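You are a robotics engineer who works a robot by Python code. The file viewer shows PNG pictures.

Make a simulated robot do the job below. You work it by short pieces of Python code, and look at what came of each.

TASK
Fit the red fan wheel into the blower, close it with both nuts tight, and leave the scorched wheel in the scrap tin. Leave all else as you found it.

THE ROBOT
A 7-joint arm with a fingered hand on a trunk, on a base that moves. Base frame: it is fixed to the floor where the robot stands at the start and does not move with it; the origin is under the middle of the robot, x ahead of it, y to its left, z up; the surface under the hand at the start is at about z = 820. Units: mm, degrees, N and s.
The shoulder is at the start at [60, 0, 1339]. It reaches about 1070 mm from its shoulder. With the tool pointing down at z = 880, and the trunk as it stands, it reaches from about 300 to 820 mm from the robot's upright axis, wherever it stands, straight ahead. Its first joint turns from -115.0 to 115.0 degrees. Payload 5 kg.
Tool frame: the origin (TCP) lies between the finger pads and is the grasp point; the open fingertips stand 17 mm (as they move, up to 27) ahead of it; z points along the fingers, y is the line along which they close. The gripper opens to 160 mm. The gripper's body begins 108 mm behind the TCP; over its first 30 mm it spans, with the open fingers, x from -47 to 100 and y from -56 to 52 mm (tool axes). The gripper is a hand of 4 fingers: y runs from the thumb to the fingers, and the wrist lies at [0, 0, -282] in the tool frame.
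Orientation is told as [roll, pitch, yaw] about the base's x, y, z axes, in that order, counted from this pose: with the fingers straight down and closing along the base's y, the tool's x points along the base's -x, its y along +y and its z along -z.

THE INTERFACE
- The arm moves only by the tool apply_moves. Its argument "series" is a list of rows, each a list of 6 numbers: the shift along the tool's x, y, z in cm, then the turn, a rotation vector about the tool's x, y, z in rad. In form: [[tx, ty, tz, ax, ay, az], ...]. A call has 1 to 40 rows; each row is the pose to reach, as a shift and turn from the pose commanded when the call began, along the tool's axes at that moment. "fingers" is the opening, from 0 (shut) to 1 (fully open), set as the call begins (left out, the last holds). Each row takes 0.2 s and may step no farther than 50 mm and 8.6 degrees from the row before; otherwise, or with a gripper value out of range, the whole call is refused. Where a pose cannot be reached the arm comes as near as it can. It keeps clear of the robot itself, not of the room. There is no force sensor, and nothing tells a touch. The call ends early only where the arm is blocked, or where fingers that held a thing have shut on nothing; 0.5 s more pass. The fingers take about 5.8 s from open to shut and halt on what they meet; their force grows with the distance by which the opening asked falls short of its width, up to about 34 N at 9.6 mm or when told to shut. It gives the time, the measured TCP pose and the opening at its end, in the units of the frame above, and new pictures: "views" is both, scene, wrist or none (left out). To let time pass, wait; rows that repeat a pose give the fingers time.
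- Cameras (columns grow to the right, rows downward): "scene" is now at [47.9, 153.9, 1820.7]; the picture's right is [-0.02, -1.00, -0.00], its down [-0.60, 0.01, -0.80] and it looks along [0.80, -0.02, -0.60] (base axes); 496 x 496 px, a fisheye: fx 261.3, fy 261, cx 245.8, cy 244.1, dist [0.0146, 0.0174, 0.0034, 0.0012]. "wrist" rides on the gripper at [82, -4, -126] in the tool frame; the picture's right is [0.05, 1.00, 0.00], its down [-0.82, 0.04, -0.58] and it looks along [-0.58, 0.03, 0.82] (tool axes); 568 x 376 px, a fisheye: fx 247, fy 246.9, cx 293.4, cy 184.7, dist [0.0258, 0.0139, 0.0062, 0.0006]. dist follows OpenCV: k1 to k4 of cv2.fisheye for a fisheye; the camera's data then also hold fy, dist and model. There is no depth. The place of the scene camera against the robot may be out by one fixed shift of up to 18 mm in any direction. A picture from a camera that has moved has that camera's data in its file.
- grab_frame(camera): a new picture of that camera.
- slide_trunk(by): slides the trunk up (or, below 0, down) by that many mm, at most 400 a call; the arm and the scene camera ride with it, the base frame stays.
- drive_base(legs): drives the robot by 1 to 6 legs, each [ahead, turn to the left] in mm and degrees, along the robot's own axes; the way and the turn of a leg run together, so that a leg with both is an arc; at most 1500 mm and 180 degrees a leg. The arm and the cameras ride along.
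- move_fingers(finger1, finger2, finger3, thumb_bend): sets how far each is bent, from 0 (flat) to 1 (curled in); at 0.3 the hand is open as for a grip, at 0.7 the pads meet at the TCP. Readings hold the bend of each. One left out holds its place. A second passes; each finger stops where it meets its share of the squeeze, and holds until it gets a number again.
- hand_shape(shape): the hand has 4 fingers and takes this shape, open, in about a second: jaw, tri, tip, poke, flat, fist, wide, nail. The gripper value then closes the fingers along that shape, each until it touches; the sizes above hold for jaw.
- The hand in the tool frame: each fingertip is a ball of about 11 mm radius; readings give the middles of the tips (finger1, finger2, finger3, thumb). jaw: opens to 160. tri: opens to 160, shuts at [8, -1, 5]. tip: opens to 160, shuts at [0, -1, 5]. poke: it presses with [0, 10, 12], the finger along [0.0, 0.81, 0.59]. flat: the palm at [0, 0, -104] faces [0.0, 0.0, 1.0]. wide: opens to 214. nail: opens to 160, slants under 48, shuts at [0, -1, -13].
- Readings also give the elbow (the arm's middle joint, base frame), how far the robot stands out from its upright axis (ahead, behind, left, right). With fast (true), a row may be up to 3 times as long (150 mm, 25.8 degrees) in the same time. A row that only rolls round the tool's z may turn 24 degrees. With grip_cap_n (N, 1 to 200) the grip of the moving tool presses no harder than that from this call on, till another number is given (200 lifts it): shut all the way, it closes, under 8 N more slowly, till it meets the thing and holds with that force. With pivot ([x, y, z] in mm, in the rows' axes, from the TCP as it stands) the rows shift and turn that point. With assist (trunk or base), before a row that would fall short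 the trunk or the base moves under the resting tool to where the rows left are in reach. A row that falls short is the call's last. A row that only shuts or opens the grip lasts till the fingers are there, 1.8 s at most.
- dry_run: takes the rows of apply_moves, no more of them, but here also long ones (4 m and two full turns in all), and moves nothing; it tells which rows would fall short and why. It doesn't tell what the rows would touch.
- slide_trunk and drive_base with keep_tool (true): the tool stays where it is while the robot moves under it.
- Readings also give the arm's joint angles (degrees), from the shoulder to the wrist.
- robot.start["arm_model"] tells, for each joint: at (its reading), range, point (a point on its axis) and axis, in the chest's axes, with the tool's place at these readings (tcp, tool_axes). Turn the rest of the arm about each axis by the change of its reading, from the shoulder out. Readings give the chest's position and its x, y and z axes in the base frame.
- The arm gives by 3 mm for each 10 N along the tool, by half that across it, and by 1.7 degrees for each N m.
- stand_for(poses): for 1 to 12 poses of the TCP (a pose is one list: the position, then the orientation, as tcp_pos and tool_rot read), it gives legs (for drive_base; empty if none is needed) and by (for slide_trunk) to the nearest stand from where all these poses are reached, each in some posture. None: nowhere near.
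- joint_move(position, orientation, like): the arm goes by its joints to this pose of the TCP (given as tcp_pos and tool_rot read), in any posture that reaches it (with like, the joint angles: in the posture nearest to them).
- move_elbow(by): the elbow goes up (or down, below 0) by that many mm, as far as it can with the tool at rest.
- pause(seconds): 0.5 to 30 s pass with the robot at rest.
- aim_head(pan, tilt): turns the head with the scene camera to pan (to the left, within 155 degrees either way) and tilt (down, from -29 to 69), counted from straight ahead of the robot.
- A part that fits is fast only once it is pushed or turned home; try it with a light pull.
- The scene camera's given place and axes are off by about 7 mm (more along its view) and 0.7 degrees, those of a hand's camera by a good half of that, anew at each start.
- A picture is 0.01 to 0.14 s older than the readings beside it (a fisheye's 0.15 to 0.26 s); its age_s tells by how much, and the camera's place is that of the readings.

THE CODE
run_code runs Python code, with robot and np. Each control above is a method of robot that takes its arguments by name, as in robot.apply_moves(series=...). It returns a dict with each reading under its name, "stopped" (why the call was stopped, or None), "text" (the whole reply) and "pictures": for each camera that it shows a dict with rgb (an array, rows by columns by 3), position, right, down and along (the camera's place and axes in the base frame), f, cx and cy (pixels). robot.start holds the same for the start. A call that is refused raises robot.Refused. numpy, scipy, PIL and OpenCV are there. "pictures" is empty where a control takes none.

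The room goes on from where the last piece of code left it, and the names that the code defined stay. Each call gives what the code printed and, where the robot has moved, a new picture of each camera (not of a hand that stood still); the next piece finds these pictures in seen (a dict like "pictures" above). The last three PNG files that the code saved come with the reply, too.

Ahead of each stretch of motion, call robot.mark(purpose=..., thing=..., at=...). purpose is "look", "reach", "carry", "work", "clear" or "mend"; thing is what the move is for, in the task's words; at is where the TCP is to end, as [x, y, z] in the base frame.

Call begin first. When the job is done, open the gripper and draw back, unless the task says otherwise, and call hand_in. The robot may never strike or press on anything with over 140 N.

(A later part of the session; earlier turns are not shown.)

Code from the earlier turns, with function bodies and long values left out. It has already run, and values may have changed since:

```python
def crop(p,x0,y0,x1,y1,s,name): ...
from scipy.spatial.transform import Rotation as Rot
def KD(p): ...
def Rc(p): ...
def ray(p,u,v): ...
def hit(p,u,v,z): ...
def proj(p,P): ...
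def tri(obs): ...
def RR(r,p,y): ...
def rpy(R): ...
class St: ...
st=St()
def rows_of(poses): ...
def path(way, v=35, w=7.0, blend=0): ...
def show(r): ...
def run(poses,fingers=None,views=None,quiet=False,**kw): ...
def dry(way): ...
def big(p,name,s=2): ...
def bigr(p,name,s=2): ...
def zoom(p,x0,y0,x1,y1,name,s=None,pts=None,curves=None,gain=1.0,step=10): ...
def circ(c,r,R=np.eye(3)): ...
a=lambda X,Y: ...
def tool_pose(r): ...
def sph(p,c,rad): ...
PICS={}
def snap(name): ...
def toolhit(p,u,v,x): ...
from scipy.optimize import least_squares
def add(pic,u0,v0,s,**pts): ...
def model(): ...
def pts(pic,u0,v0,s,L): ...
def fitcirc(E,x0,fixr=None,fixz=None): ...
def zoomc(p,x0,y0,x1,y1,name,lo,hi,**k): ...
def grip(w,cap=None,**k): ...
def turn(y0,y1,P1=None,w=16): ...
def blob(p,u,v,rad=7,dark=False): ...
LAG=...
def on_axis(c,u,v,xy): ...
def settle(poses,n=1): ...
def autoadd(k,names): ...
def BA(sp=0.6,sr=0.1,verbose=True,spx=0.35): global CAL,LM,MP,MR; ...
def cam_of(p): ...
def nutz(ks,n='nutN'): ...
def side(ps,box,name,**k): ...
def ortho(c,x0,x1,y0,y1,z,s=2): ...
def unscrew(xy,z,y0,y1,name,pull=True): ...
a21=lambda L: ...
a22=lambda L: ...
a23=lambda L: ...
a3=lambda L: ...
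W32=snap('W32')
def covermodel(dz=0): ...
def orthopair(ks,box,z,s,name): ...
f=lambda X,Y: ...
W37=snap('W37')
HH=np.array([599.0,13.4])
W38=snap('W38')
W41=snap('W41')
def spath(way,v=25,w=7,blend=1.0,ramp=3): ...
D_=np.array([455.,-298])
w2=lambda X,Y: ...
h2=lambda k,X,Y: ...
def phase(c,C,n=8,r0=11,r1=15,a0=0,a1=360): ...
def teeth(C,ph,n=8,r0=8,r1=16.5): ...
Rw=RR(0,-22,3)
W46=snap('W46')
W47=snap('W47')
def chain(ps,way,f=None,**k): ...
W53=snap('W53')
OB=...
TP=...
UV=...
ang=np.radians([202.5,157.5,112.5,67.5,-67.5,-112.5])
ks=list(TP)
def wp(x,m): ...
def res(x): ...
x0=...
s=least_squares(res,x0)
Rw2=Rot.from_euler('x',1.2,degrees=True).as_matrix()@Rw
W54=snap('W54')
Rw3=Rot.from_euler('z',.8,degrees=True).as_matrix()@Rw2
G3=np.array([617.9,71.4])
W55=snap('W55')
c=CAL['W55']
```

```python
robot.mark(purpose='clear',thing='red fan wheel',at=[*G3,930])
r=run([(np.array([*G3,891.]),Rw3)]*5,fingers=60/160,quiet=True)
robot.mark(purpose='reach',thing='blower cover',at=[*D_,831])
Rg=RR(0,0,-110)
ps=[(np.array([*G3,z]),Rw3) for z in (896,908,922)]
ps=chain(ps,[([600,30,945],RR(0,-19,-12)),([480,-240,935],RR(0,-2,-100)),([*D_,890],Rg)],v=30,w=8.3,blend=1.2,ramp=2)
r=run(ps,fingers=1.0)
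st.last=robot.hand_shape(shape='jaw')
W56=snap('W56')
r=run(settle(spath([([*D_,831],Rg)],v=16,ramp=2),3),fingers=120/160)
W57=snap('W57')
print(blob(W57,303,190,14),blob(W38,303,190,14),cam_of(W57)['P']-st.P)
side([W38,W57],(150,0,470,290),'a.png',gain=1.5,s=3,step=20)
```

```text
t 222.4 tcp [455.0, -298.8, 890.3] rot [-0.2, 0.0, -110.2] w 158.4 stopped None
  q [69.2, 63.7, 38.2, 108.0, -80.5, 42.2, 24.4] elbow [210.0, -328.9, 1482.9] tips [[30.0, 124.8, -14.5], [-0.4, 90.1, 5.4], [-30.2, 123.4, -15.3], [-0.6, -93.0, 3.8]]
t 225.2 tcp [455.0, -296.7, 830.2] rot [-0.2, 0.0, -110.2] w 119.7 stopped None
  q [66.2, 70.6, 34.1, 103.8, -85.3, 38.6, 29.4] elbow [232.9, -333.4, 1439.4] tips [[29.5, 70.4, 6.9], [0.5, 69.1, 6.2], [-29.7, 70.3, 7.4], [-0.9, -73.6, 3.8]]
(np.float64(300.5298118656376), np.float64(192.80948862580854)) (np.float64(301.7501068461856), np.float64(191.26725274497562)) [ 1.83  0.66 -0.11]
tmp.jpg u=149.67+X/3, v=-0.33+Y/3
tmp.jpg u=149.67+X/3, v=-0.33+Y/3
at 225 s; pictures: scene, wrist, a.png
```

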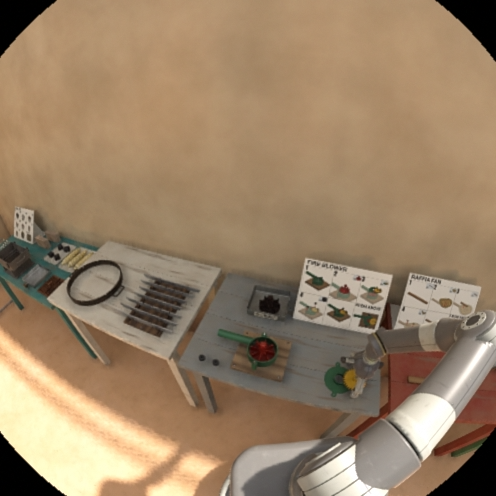

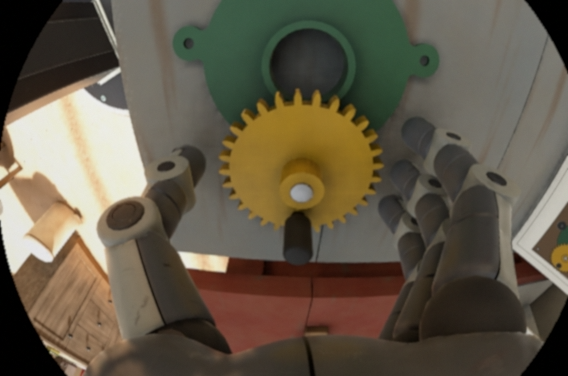

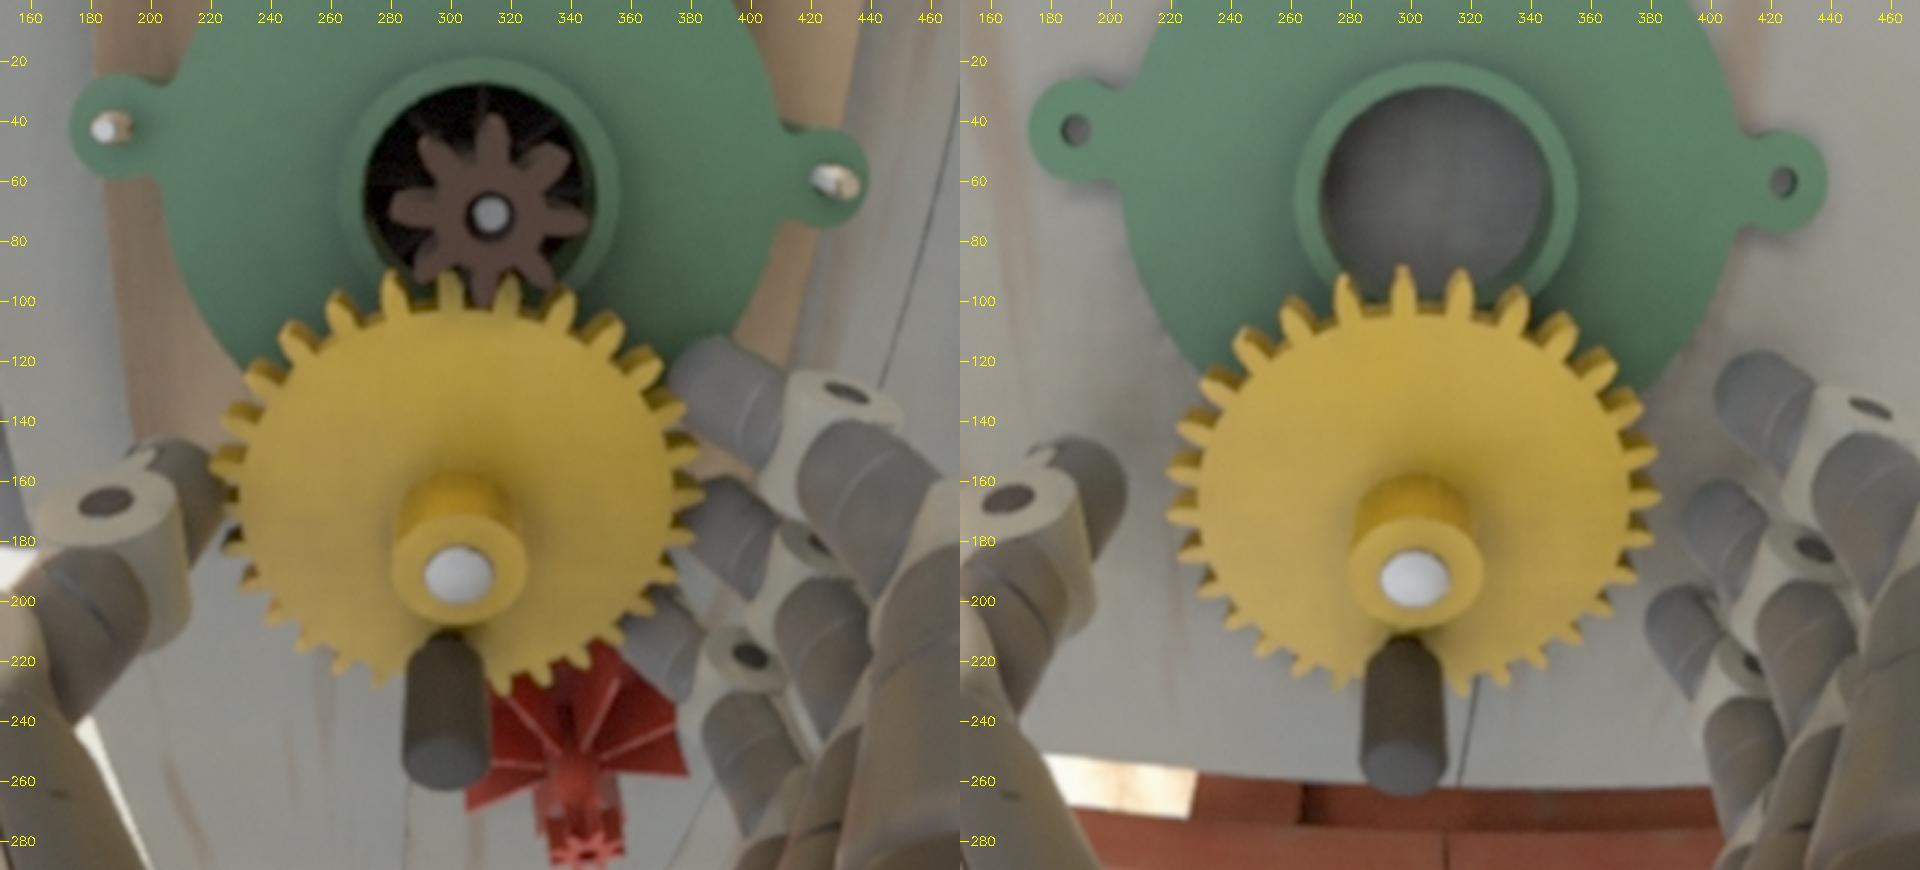

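```python
Pg=st.P+st.R@np.array([-.9,-.7,0])
r=run([(Pg,Rg)]*13,fingers=0,grip_cap_n=32)
W58=snap('W58')
robot.mark(purpose='carry',thing='blower cover',at=[*HH,893])
r=run([(Pg+[0,0,z],Rg) for z in (2,5,10,16,21,24,24)])
W59=snap('W59')
print(blob(W58,303,190,14),blob(W59,303,190,14),blob(W41,303,190,14))
side([W41,W59],(150,0,470,290),'a.png',gain=1.5,s=3,step=20)
```

```text
t 228.2 tcp [454.3, -297.0, 831.0] rot [-0.1, 0.0, -110.2] w 87.0 stopped None
  q [66.3, 70.4, 34.1, 104.0, -85.4, 38.4, 29.6] elbow [230.8, -332.8, 1434.6] tips [[29.7, 46.8, 5.6], [0.0, 58.6, 6.3], [-30.4, 50.0, 6.1], [0.7, -59.6, 4.3]]
t 229.9 tcp [453.0, -297.7, 855.9] rot [-0.1, -0.2, -110.1] w 86.9 stopped None
  q [67.2, 67.2, 35.4, 106.1, -83.2, 39.7, 27.8] elbow [222.6, -333.0, 1456.0] tips [[29.7, 46.8, 5.6], [0.0, 58.6, 6.3], [-30.4, 50.0, 6.1], [0.7, -59.6, 4.3]]
(np.float64(299.26097637537356), np.float64(194.05700754732425)) (np.float64(299.1023999840731), np.float64(193.41990264685097)) (np.float64(302.53629691862903), np.float64(189.85940843608688))
tmp.jpg u=149.67+X/3, v=-0.33+Y/3
tmp.jpg u=149.67+X/3, v=-0.33+Y/3
at 230 s; pictures: scene, wrist, a.png
```

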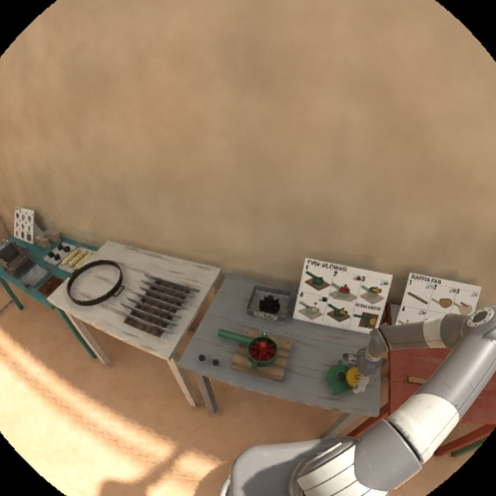

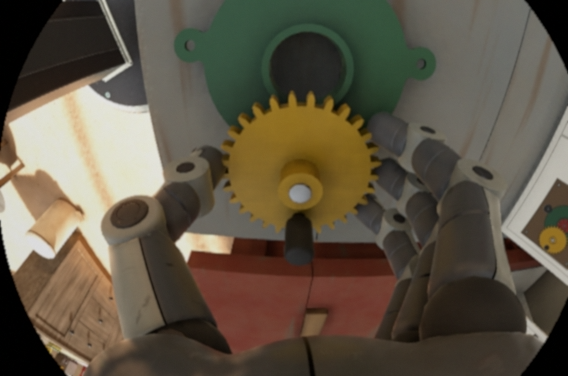

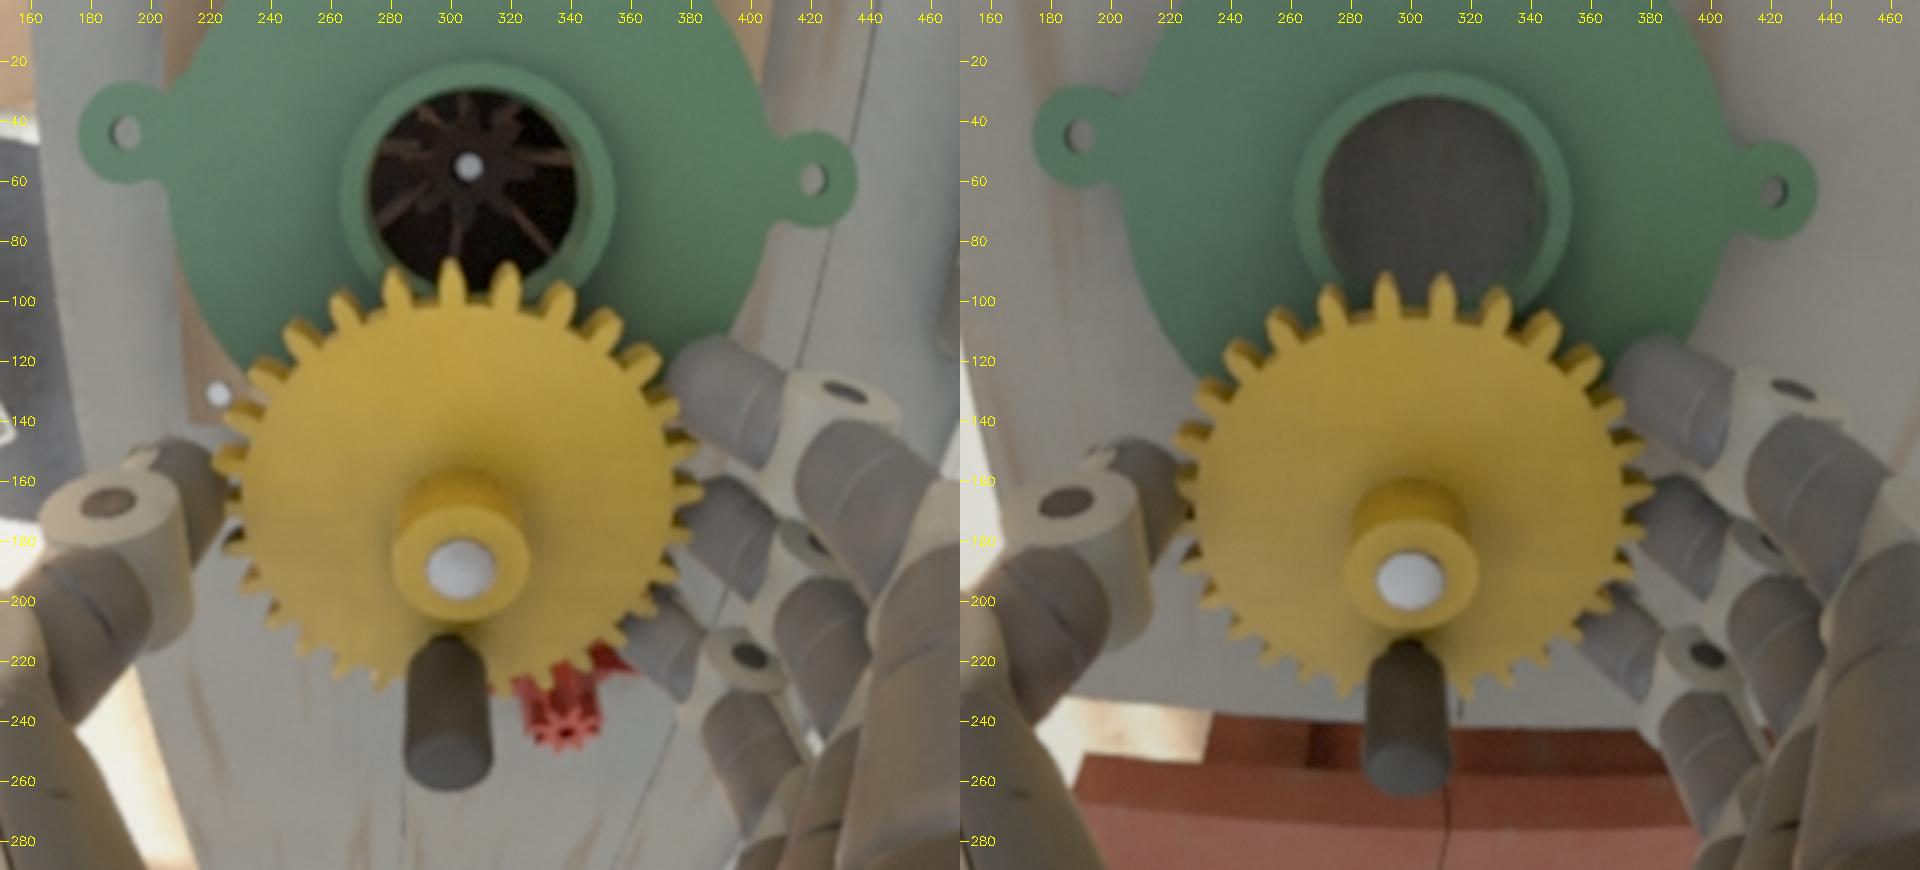

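```python
H2=HH+(Rg@np.array([1.8,1.2,0]))[:2]
r=run(settle(spath([(Pg+[0,5,95],Rg),([480,-240,952],Rg),([*H2,956],Rg),([*H2,940],Rg)],v=27,blend=1.0,ramp=3),2))
W60=snap('W60'); LAG['W60']=[0,0,-1,0,0,0]
print(blob(W60,300,193,14))
side([W41,W60],(150,0,470,290),'a.png',gain=1.5,s=3,step=20)
```

```text
t 234.5 tcp [601.4, 15.7, 940.6] rot [0.0, 0.4, -110.0] w 86.9 stopped None
  q [34.2, 64.1, 47.0, 102.0, -79.7, 53.7, 53.3] elbow [374.5, -176.5, 1483.2] tips [[29.7, 46.8, 5.6], [0.0, 58.6, 6.3], [-30.4, 50.0, 6.1], [0.7, -59.6, 4.3]]
(np.float64(299.27179023756986), np.float64(193.24961582392578))
tmp.jpg u=149.67+X/3, v=-0.33+Y/3
tmp.jpg u=149.67+X/3, v=-0.33+Y/3
at 235 s; pictures: scene, wrist, a.png
```

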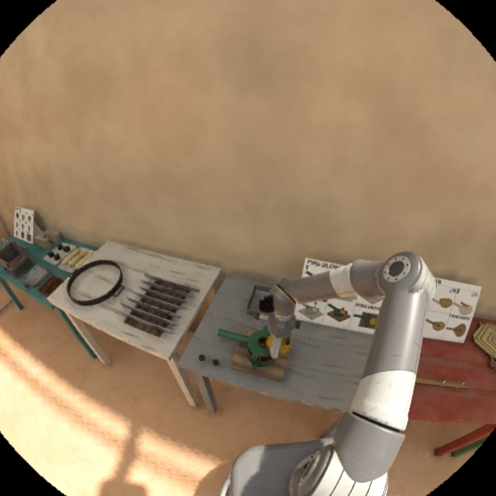

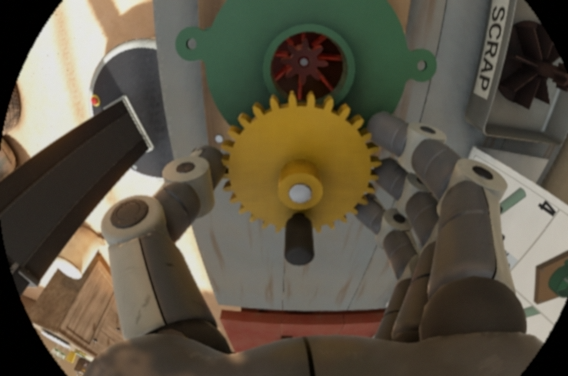

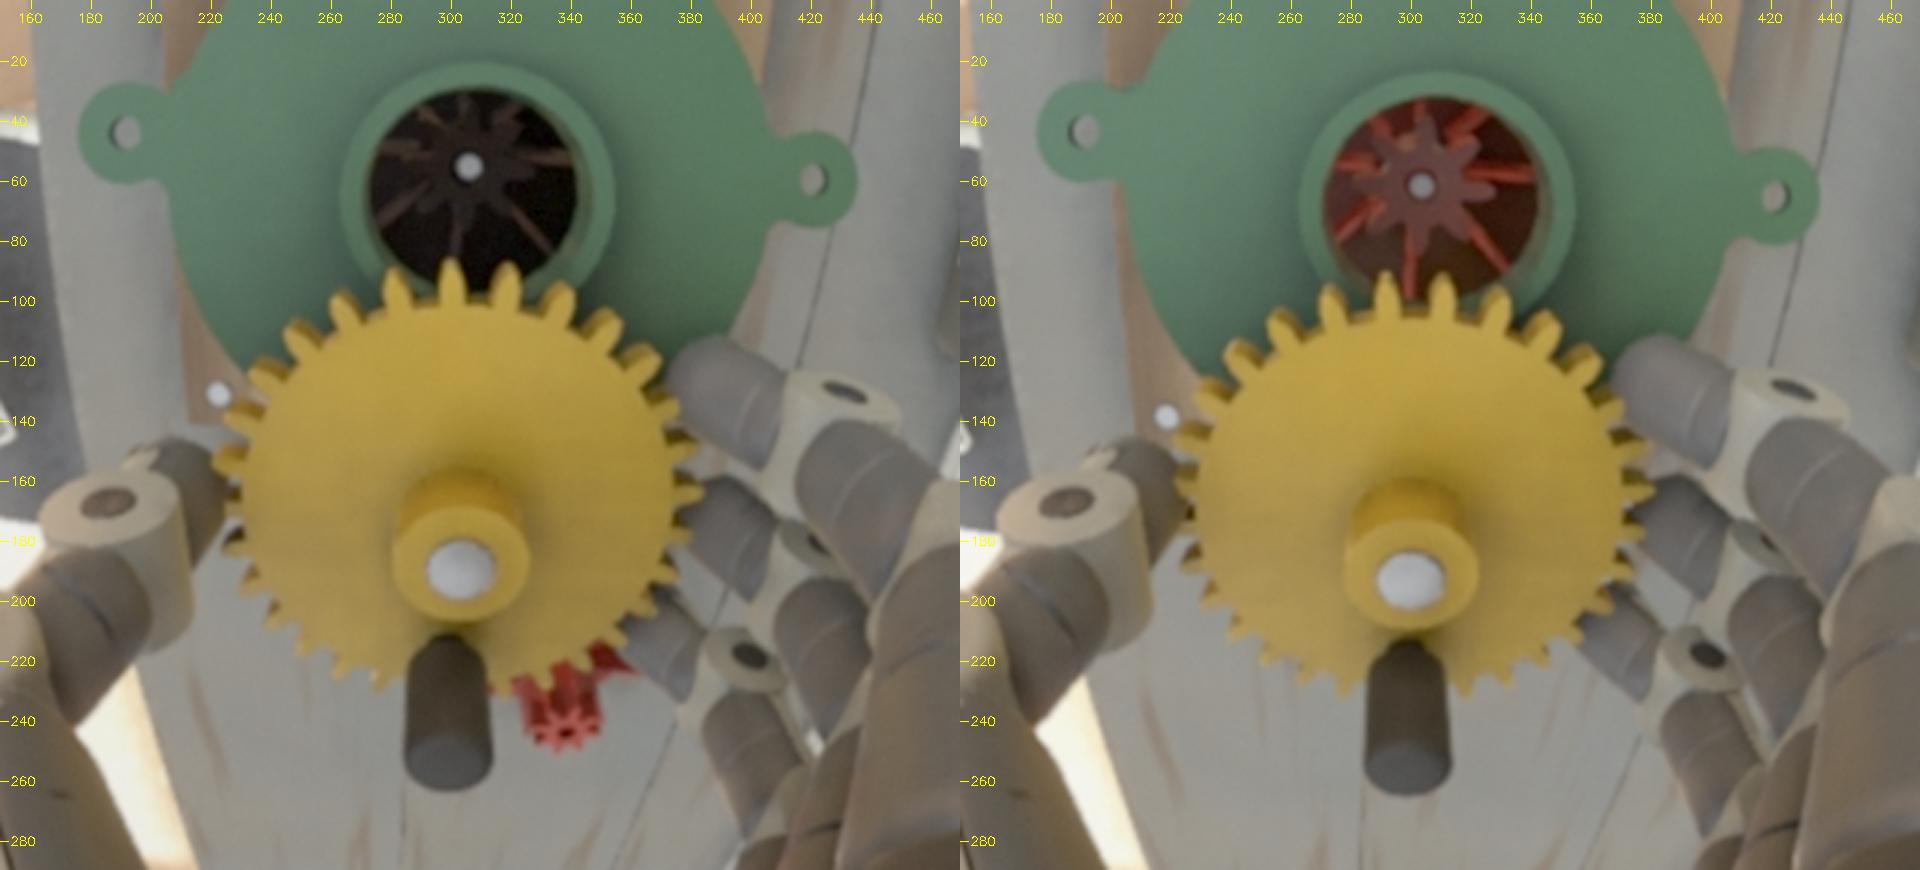

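```python
autoadd('W60',['axle','s1']);autoadd('W38',['axle']);OB.append(('W38','red',149.67+589/3,9.67+823/3));BA(verbose=False)
from scipy.ndimage import map_coordinates
AX=LM['axle'][:2].copy(); YAW0=np.degrees(np.arctan2(*(AX-LM['hub'][:2])[::-1]))
Rz=lambda a:Rot.from_euler('z',a,degrees=True).as_matrix()
O0=np.array([*AX,866.]); loc=lambda X:Rz(YAW0).T@(np.array(X)-O0)
eN=loc([*LM['nutN'][:2],866]); eF=loc([*LM['nutF'][:2],866]); hubL=loc(LM['hub']); print(YAW0,eN,eF,hubL)
def arc(c,r,a0,a1,n):
    t=np.radians(np.linspace(a0,a1,n)); N=np.c_[np.cos(t),np.sin(t),0*t]; return np.array(c)+r*N,N
def cover_fit(c,x0,rad=(11.2,64.2,21.0),free=False):
    im=c['rgb'].astype(float); g=(im[...,1]-im[...,0])
    def arcs(rad): return [arc(eN,rad[0],20,185,16),arc(eF,rad[0],-20,-185,16),arc([0,0,0],rad[1],100,128,8),arc([0,0,0],rad[1],-100,-120,6),arc([0,0,13],rad[2],-60,60,14)]
    def T(x,M): return O0+(x[:3]+M@Rot.from_euler('xyz',x[3:6],degrees=True).as_matrix().T)@Rz(YAW0).T
    x=np.array(list(x0)+list(rad),float); hb=blob(c,301,191.5,14)
    for it,wd in enumerate((7,4,2.5,2.5)):
        M=np.vstack([a[0] for a in arcs(x[6:])]); N=np.vstack([a[1] for a in arcs(x[6:])]); sg=np.r_[-np.ones(len(M)-14),np.ones(14)]
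        uv=proj(c,T(x,M)); n=proj(c,T(x,M+.5*N))-uv; n/=np.linalg.norm(n,axis=1)[:,None]
        ss=np.arange(-wd,wd+.01,.1); S=uv[:,None]+n[:,None]*ss[None,:,None]
        f=lambda S:map_coordinates(g,[S[...,1],S[...,0]],order=3,mode='nearest')
        d=(f(S+n[:,None]*.8)-f(S-n[:,None]*.8))*sg[:,None]; E=S[np.arange(len(M)),d.argmax(1)]
        def res(x):
            M=np.vstack([a[0] for a in arcs(x[6:])])
            return np.r_[((proj(c,T(x,M))-E)*n).sum(1),3*(proj(c,T(x,hubL))-hb),(x[6:]-rad)*(.1 if free else 100),(x[2:5]*30 if free else [])]
        s=least_squares(res,x,loss='soft_l1',f_scale=.4); x=s.x
    Rl=Rot.from_euler('xyz',x[3:6],degrees=True).as_matrix()
    print('pose',x[:6],'rad',x[6:],'rms %.2f'%np.sqrt((s.fun**2).mean()),'\n   dN',x[:3]+Rl@eN-eN,'dF',x[:3]+Rl@eF-eF,'dhub',x[:3]+Rl@hubL-hubL)
    return x
x=cover_fit(CAL['W37'],[0,1,0,0,0,0],free=True); RAD=x[6:].copy()
for k,z in [('W37',0),('W38',0),('W40',10),('W41',56),('W60',44)]:
    print(k,CAL[k]['P']-CAL[k]['cmdP']); x=cover_fit(CAL[k],[0,0,z,0,2*(z>0),0],RAD)
```

```text
W60 axle [301.6  62.4] [ 1.9 -0.8]
W60 s1 [217.7 139.5] [ 0.8 -1. ]
W38 axle [315.   71.7] [-1.5 -0.7]
rms 0.2362962578197763 [('W2', 'c3', [-1.0, 0.2]), ('W3', 'pin', [0.2, 0.9]), ('W8', 's3', [1.1, 0.2]), ('W8b', 's3', [1.0, 0.3]), ('W33', 's4', [1.0, 0.3])]
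70.14709218461125 [12.83 72.89  0.  ] [ 13.45 -72.62   0.  ] [-61.4    0.    44.44]
pose [-0.23  0.89  0.   -0.   -0.   -0.15] rad [11.06 63.92 21.48] rms 0.34 
   dN [-0.04  0.86 -0.  ] dF [-0.42  0.85  0.01] dhub [-0.23  1.05  0.  ]
W37 [-0.16  0.03  0.6 ]
pose [-0.22  0.93  0.06 -0.14 -0.17 -0.1 ] rad [11.06 63.92 21.48] rms 0.34 
   dN [-0.09  0.91 -0.08] dF [-0.35  0.91  0.28] dhub [-0.35  1.15 -0.12]
W38 [-0.3   1.22  1.48]
pose [-0.04  1.2   0.32 -0.24  0.06 -0.03] rad [11.06 63.92 21.48] rms 0.42 
   dN [0.01 1.19 0.  ] dF [-0.08  1.19  0.62] dhub [0.01 1.42 0.39]
W40 [ 1.1   0.69 -0.81]
pose [-0.93 -0.39  9.04  0.03  2.39  0.01] rad [11.06 63.92 21.48] rms 0.44 
   dN [-0.94 -0.39  8.54] dF [-0.93 -0.39  8.44] dhub [ 0.98 -0.41 11.56]
W41 [ 0.45 -1.06  1.04]
pose [-3.22 -0.38 55.57 -0.04  3.42  0.02] rad [11.06 63.92 21.48] rms 0.55 
   dN [-3.28 -0.37 54.75] dF [-3.21 -0.37 54.82] dhub [-0.46 -0.37 59.15]
W60 [ 1.5  -0.01  0.61]
pose [-1.5  -2.36 44.71 -0.08  1.44 -1.56] rad [11.06 63.92 21.48] rms 0.59 
   dN [ 0.47 -2.73 44.29] dF [-3.48 -2.69 44.48] dhub [-0.34 -0.66 46.24]
at 235 s; pictures: none, as the robot has not moved
```

```python
c=CAL['W60']
print('blade phase',phase(c,[*AX,858.6],r0=22,r1=27,a0=-132.5,a1=2.5),'ideal',YAW0-90)
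def Tinv(x,X): return Rot.from_euler('xyz',x[3:6],degrees=True).as_matrix().T@(loc(X)-x[:3])
for uv in [(291.8,90),(310.7,90.3)]: print(Tinv(x,hit(c,*uv,894+45.2)))
for uv in [(300.1,86),(319,87.2)]: print('before',loc(hit(CAL['W40'],*uv,894+9.6)))
zoom(c,265,25,355,120,'a.png',gain=1.8,s=10,curves=teeth([*AX,899.7],YAW0-90,r1=15.3)+teeth([*AX,858.6],YAW0-90,r0=18,r1=32))
```

```text
blade phase -20.713788939953663 ideal -19.852907815388747
[-9.21  8.53 28.28]
[-8.48 -1.06 28.28]
before [-8.92  4.45 37.6 ]
before [-8.79 -5.24 37.6 ]
a.png u=264.55+X/10, v=24.55+Y/10
at 235 s; pictures: a.png
```

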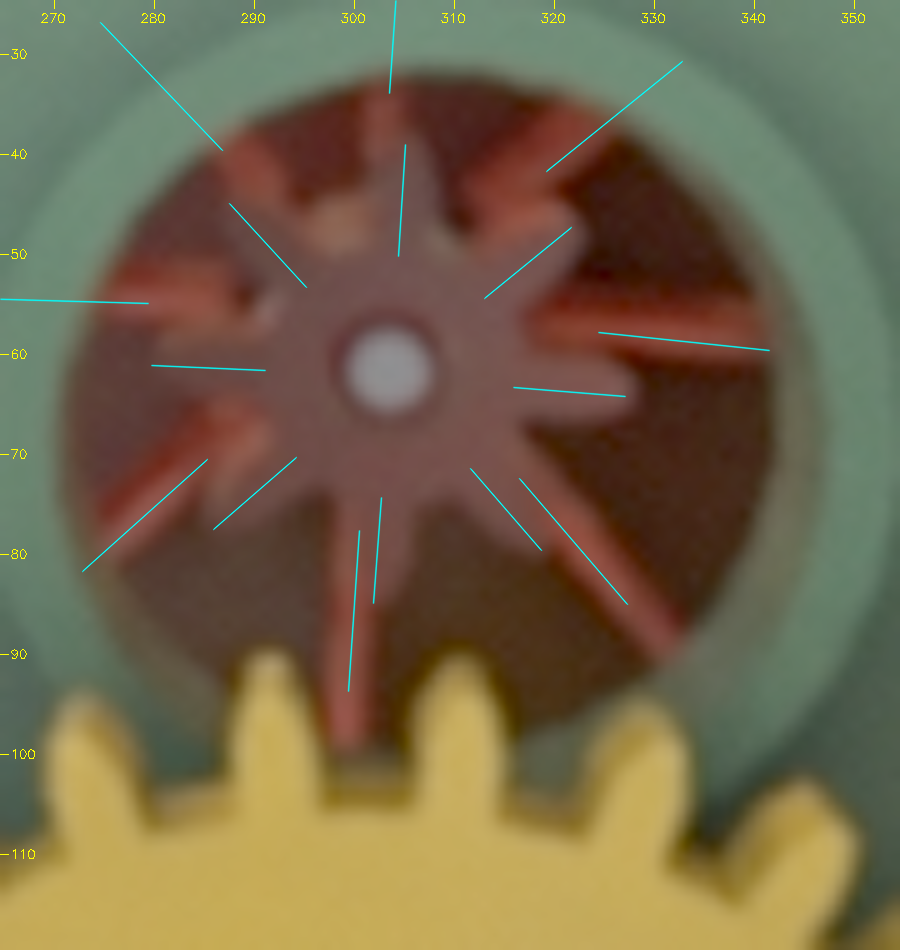

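```python
f=lambda X,Y:(199.62+X/4,9.62+Y/4)
print('studN top',on_axis(CAL['W47'],*f(763,259),LM['nutN']),on_axis(CAL['W55'],*f(1617-840,275),LM['nutN']),on_axis(CAL['W46'],*f(730,183),LM['nutN']))
print('studF top',on_axis(CAL['W47'],*f(305,765),LM['nutF']),on_axis(CAL['W55'],*f(1140-840,779),LM['nutF']))
E=pts('W47',199.62,9.62,4,[(400,192),(250,220),(120,310),(52,450),(110,590),(600,240),(715,340),(752,470),(690,600)])+pts('W46',199.62,9.62,4,[(410,130),(200,195),(88,370),(130,500),(620,190),(730,380),(660,540),(520,610)])+pts('W54',199.62,9.62,4,[(410,45),(250,85),(112,270),(560,90),(677,280)] if 'W54' in CAL else [])+pts('W53',199.62,9.62,4,[(410,12),(250,60),(150,220),(570,65),(677,240)])
print('housing rim',fitcirc(E,[621,71,862,60]))
print(LM['pin'],LM['nutN'],LM['nutF'])
```

```text
studN top (array([556.77, 107.68, 875.58]), np.float64(0.031194936875680732)) (array([556.64, 107.8 , 875.94]), np.float64(0.20538782719695592)) (array([556.74, 107.71, 875.  ]), np.float64(0.07379127847262736))
studF top (array([693.86,  58.59, 874.83]), np.float64(0.24083877432823803)) (array([693.87,  58.47, 874.88]), np.float64(0.35704820401019494))
housing rim (array([620.6 ,  70.89, 865.  ,  58.98]), array([ 0.6,  0.1, -1.1,  0.1,  0.7,  0.4, -0. , -0.2,  0.1,  0.5, -0.3,
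        0.1, -0.1,  0.8, -0.3,  0.4, -0.3, -0.1, -0.2, -0.3, -1.4, -0.1]))
[620.77  70.68 899.62] [556.79 107.66 884.54] [693.86  58.83 884.74]
at 235 s; pictures: none, as the robot has not moved
```

```python
def Tm(x):
    M=np.eye(4); M[:3,:3]=Rz(YAW0)@Rot.from_euler('xyz',x[3:6],degrees=True).as_matrix(); M[:3,3]=O0+Rz(YAW0)@np.array(x[:3],float); return M
def hand_for(xd,xn):
    D=Tm(xd)@np.linalg.inv(Tm(xn)); return D[:3,:3]@st.P+D[:3,3],D[:3,:3]@st.R
xa=[-.4,-3.5,16,0,-1.5,0]
w1=hand_for([-.4,-3.4,36,0,-1,-.3],x); w2=hand_for(xa,x); print(w2[0],rpy(w2[1]))
r=run(settle(spath([w1,w2],v=7,w=1.5,blend=.5,ramp=1),3))
W61=snap('W61'); autoadd('W61',['axle']); BA(verbose=False); c=CAL['W61']; print(c['P']-c['cmdP'])
x=cover_fit(c,xa,RAD)
zoom(c,165,10,455,130,'a.png',gain=1.6,s=5)
```

```text
[603.22  13.4  908.27] [  -0.01    2.94 -108.44]
t 236.4 tcp [602.7, 13.8, 908.9] rot [-0.1, 2.8, -108.3] w 86.9 stopped None
  q [35.1, 67.7, 45.7, 100.8, -80.3, 49.5, 51.8] elbow [378.8, -190.6, 1457.5] tips [[29.7, 46.8, 5.6], [0.0, 58.6, 6.3], [-30.4, 50.0, 6.1], [0.7, -59.6, 4.3]]
W61 axle [301.6  66.5] [2.3 0.1]
rms 0.23559236966574532 [('W2', 'c3', [-1.0, 0.2]), ('W3', 'pin', [0.2, 0.9]), ('W8', 's3', [1.1, 0.2]), ('W8b', 's3', [1.0, 0.3]), ('W33', 's4', [0.9, 0.3])]
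[ 1.16 -0.75  1.05]
pose [-1.31 -2.97 16.12 -0.01 -1.17  0.25] rad [11.06 63.92 21.48] rms 0.38 
   dN [-1.63 -2.91 16.36] dF [-1.   -2.91 16.41] dhub [-2.21 -3.23 14.85]
a.png u=164.60+X/5, v=9.60+Y/5
at 236 s; pictures: scene, wrist, a.png
```

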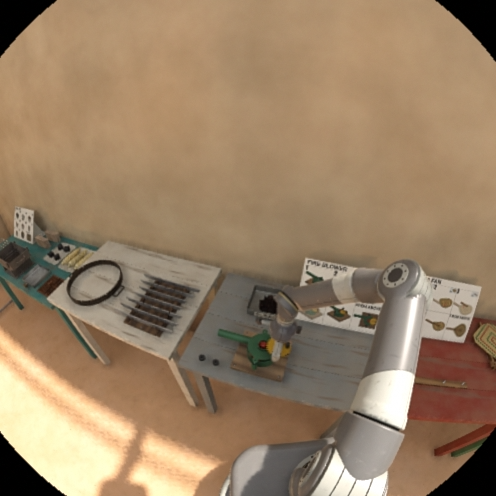

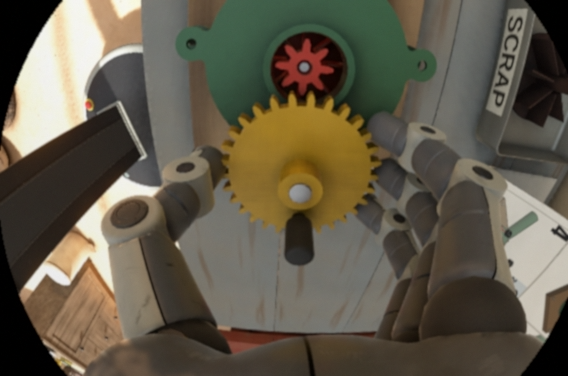

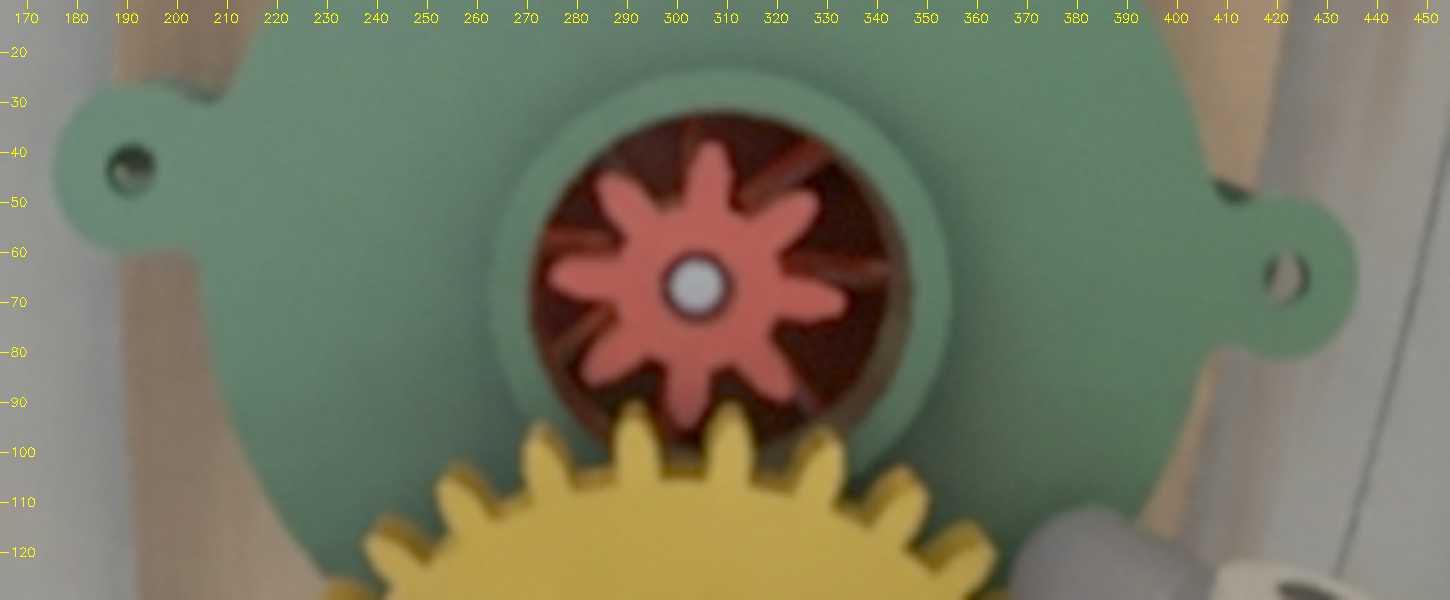

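```python
ws=[hand_for(v,x) for v in ([-.8,-3.1,14.5,0,-1.2,.1],[-.4,-3.1,12.8,0,-1.2,0],[0,-3.1,12,0,-1.2,0],[0,-3,12,0,-1.2,0],[0,-2.2,12,0,-1.2,0],[0,-1.2,12,0,-1.2,0],[0,-.3,12,0,-1.2,0],[0,0,12,0,-1.2,0])]
r=run(settle(ws,3))
W62=snap('W62'); autoadd('W62',['axle']); BA(verbose=False); c=CAL['W62']; print(c['P']-c['cmdP'])
x=cover_fit(c,[0,0,12,0,-1.2,0],RAD)
zoom(c,165,10,455,130,'a.png',gain=1.6,s=5)
```

```text
t 238.7 tcp [600.3, 16.7, 904.6] rot [-0.2, 2.7, -108.7] w 86.9 stopped None
  q [34.5, 67.9, 45.2, 100.9, -80.6, 49.0, 53.2] elbow [381.9, -187.5, 1455.1] tips [[29.7, 46.8, 5.6], [0.0, 58.6, 6.3], [-30.4, 50.0, 6.1], [0.7, -59.6, 4.3]]
W62 axle [305.7  70.1] [2.3 1. ]
rms 0.235003259757764 [('W2', 'c3', [-1.0, 0.2]), ('W3', 'pin', [0.2, 0.9]), ('W8', 's3', [1.1, 0.2]), ('W8b', 's3', [1.0, 0.3]), ('W33', 's4', [0.9, 0.3])]
[ 1.76 -0.56  0.4 ]
pose [ 0.29 -0.28 11.04 -0.02 -0.72  0.16] rad [11.06 63.92 21.48] rms 0.42 
   dN [ 0.09 -0.25 11.18] dF [ 0.49 -0.24 11.23] dhub [-0.26 -0.44 10.27]
a.png u=164.60+X/5, v=9.60+Y/5
at 239 s; pictures: scene, wrist, a.png
```

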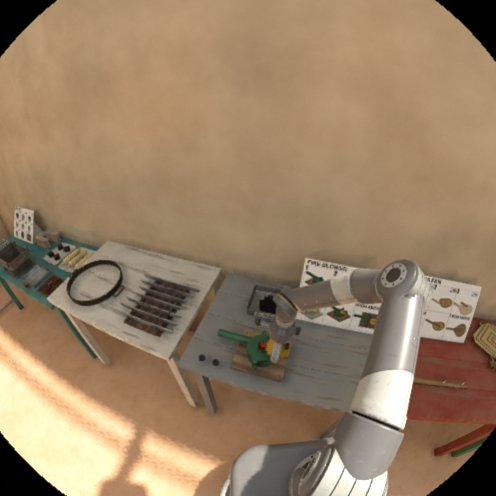

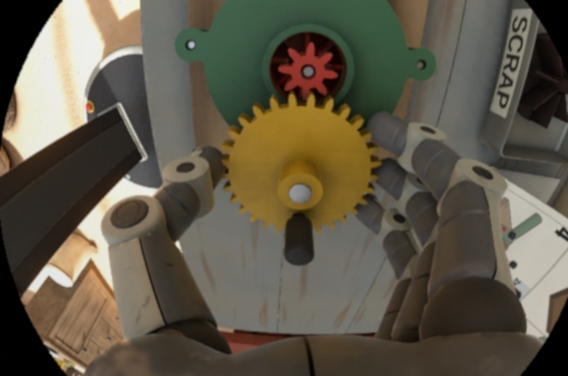

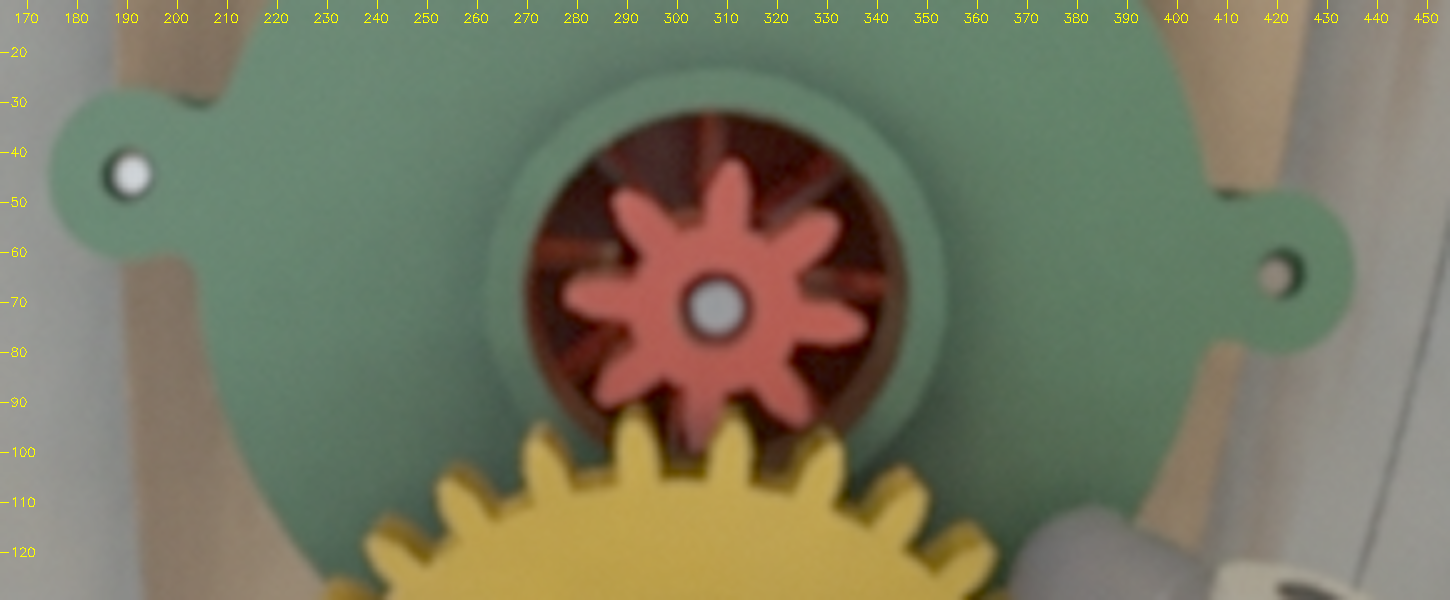

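```python
ws=[hand_for([.1,-.1,z,0,p,.1],x) for z,p in ((9.5,-.6),(7,-.4),(4.5,-.2),(2,0),(0,0),(-1.2,0),(-2,0))]
r=run(settle(ws,3))
W63=snap('W63'); autoadd('W63',['axle']); BA(verbose=False); c=CAL['W63']; print(c['P']-c['cmdP'],st.P)
x=cover_fit(c,[0,0,0,0,0,0],RAD)
zoom(c,165,10,455,130,'a.png',gain=1.6,s=5)
zoom(W38,165,10,455,130,'b.png',gain=1.6,s=5)
```

```text
t 240.8 tcp [600.3, 18.5, 894.5] rot [-0.1, 2.3, -108.8] w 87.1 stopped None
  q [33.6, 69.3, 44.4, 100.0, -81.8, 48.7, 54.3] elbow [382.8, -180.5, 1449.9] tips [[29.7, 46.8, 5.6], [-0.2, 57.4, 6.5], [-30.4, 50.0, 6.1], [0.7, -59.6, 4.3]]
W63 axle [308.2  75.3] [1.4 0.5]
rms 0.2343059975610162 [('W2', 'c3', [-1.0, 0.2]), ('W8', 's3', [1.1, 0.2]), ('W8b', 's3', [1.0, 0.3]), ('W33', 's4', [0.9, 0.3])]
[1.74 0.47 2.7 ] [600.47  15.93 891.81]
pose [ 0.76  0.08  0.66 -0.13  0.76 -0.2 ] rad [11.06 63.92 21.48] rms 0.43 
   dN [1.01 0.03 0.33] dF [0.51 0.03 0.65] dhub [1.35 0.39 1.47]
a.png u=164.60+X/5, v=9.60+Y/5
b.png u=164.60+X/5, v=9.60+Y/5
at 241 s; pictures: scene, wrist, a.png, b.png
```

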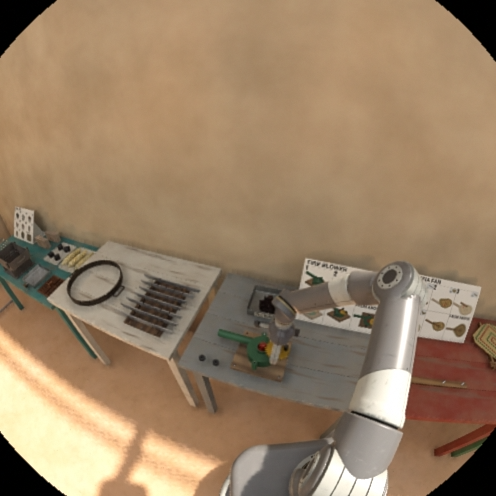

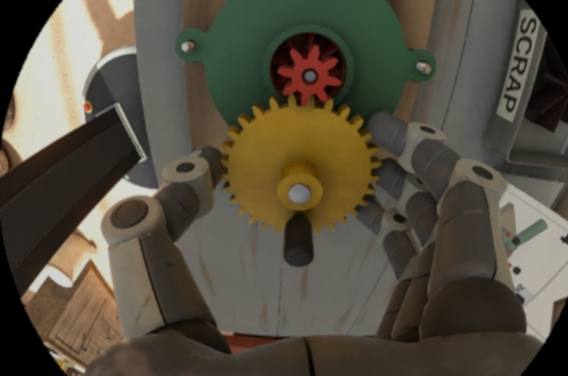

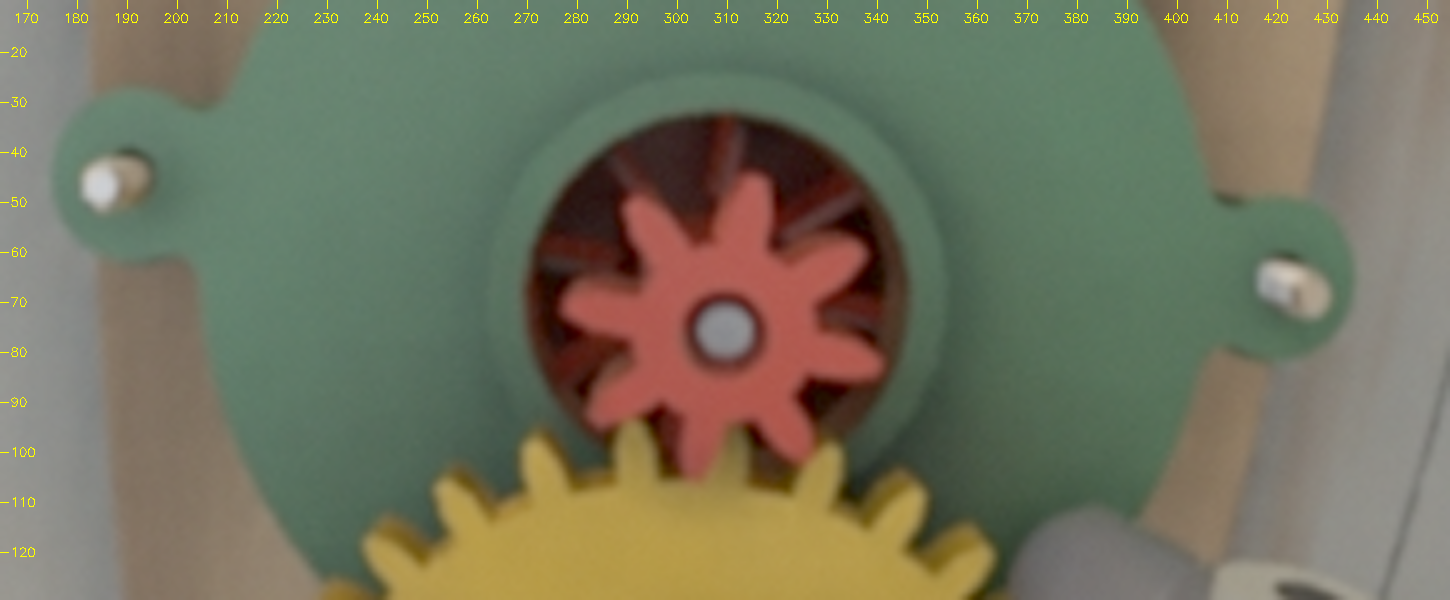

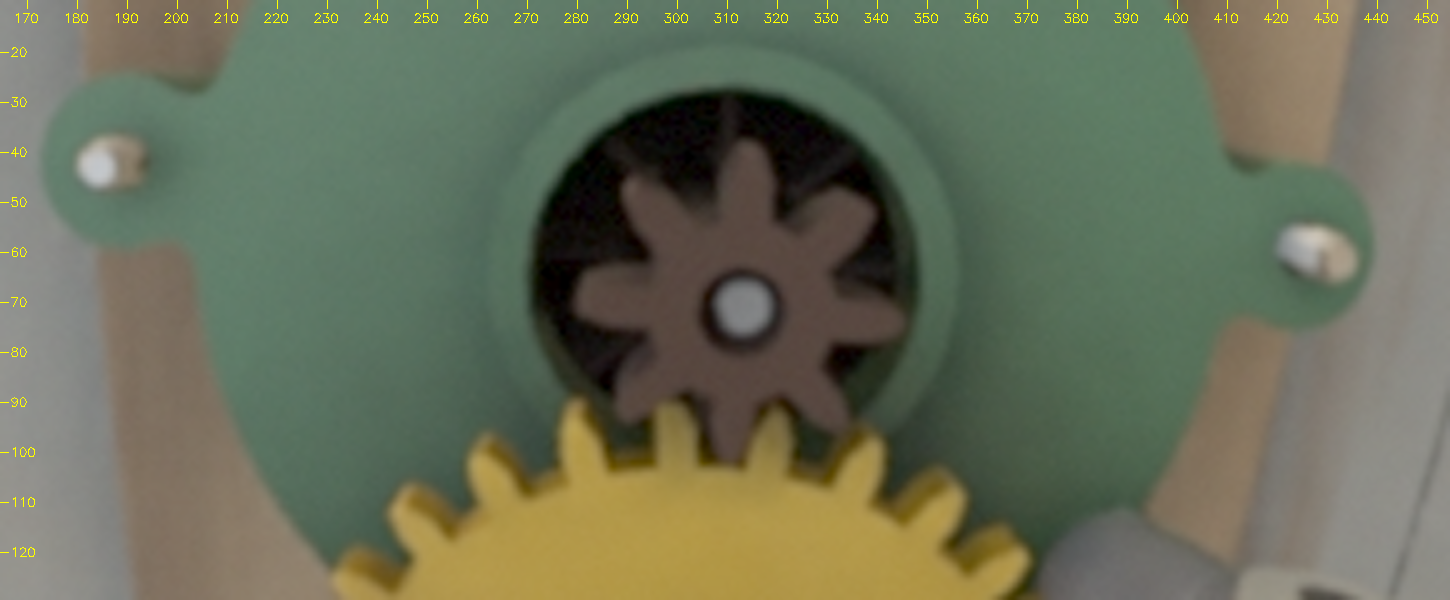

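```python
ex=Rz(YAW0)[:,0]; P0=st.P.copy()
r=run([(P0-ex*a+[0,0,b],st.R) for a,b in ((.3,.8),(.7,1.0),(.7,1.0))],quiet=True)
robot.mark(purpose='clear',thing='blower cover',at=[*HH,960])
r=run([(st.P,st.R)]*8,fingers=125/160)
W64=snap('W64'); autoadd('W64',['axle','s1']); BA(verbose=False); c=CAL['W64']; print(c['P']-c['cmdP'],st.P)
x=cover_fit(c,[0,0,0,0,0,0],RAD)
side([W37,W64],(150,0,470,290),'a.png',gain=1.5,s=3,step=20)
```

```text
t 244.7 tcp [599.2, 16.4, 893.7] rot [-0.1, 2.4, -108.8] w 122.2 stopped None
  q [33.7, 69.3, 44.3, 100.1, -81.7, 48.5, 54.2] elbow [385.8, -183.7, 1448.4] tips [[29.7, 73.5, 6.4], [0.1, 73.2, 6.0], [-29.9, 73.7, 6.4], [-0.3, -75.1, 3.8]]
W64 axle [307.1  72.3] [3.1 1.1]
W64 s1 [204.7 160.5] [0.9 1.2]
rms 0.23381977624925748 [('W2', 'c3', [-1.0, 0.2]), ('W8', 's3', [1.1, 0.2]), ('W8b', 's3', [1.0, 0.3]), ('W33', 's4', [0.9, 0.3])]
[ 1.72 -0.09  1.19] [600.23  15.28 892.81]
pose [ 0.02  0.63  1.43 -0.32  0.67  0.15] rad [11.06 63.92 21.48] rms 0.29 
   dN [-0.17  0.66  0.88] dF [0.21 0.67 1.68] dhub [0.54 0.72 2.14]
tmp.jpg u=149.67+X/3, v=-0.33+Y/3
tmp.jpg u=149.67+X/3, v=-0.33+Y/3
at 245 s; pictures: scene, wrist, a.png
```

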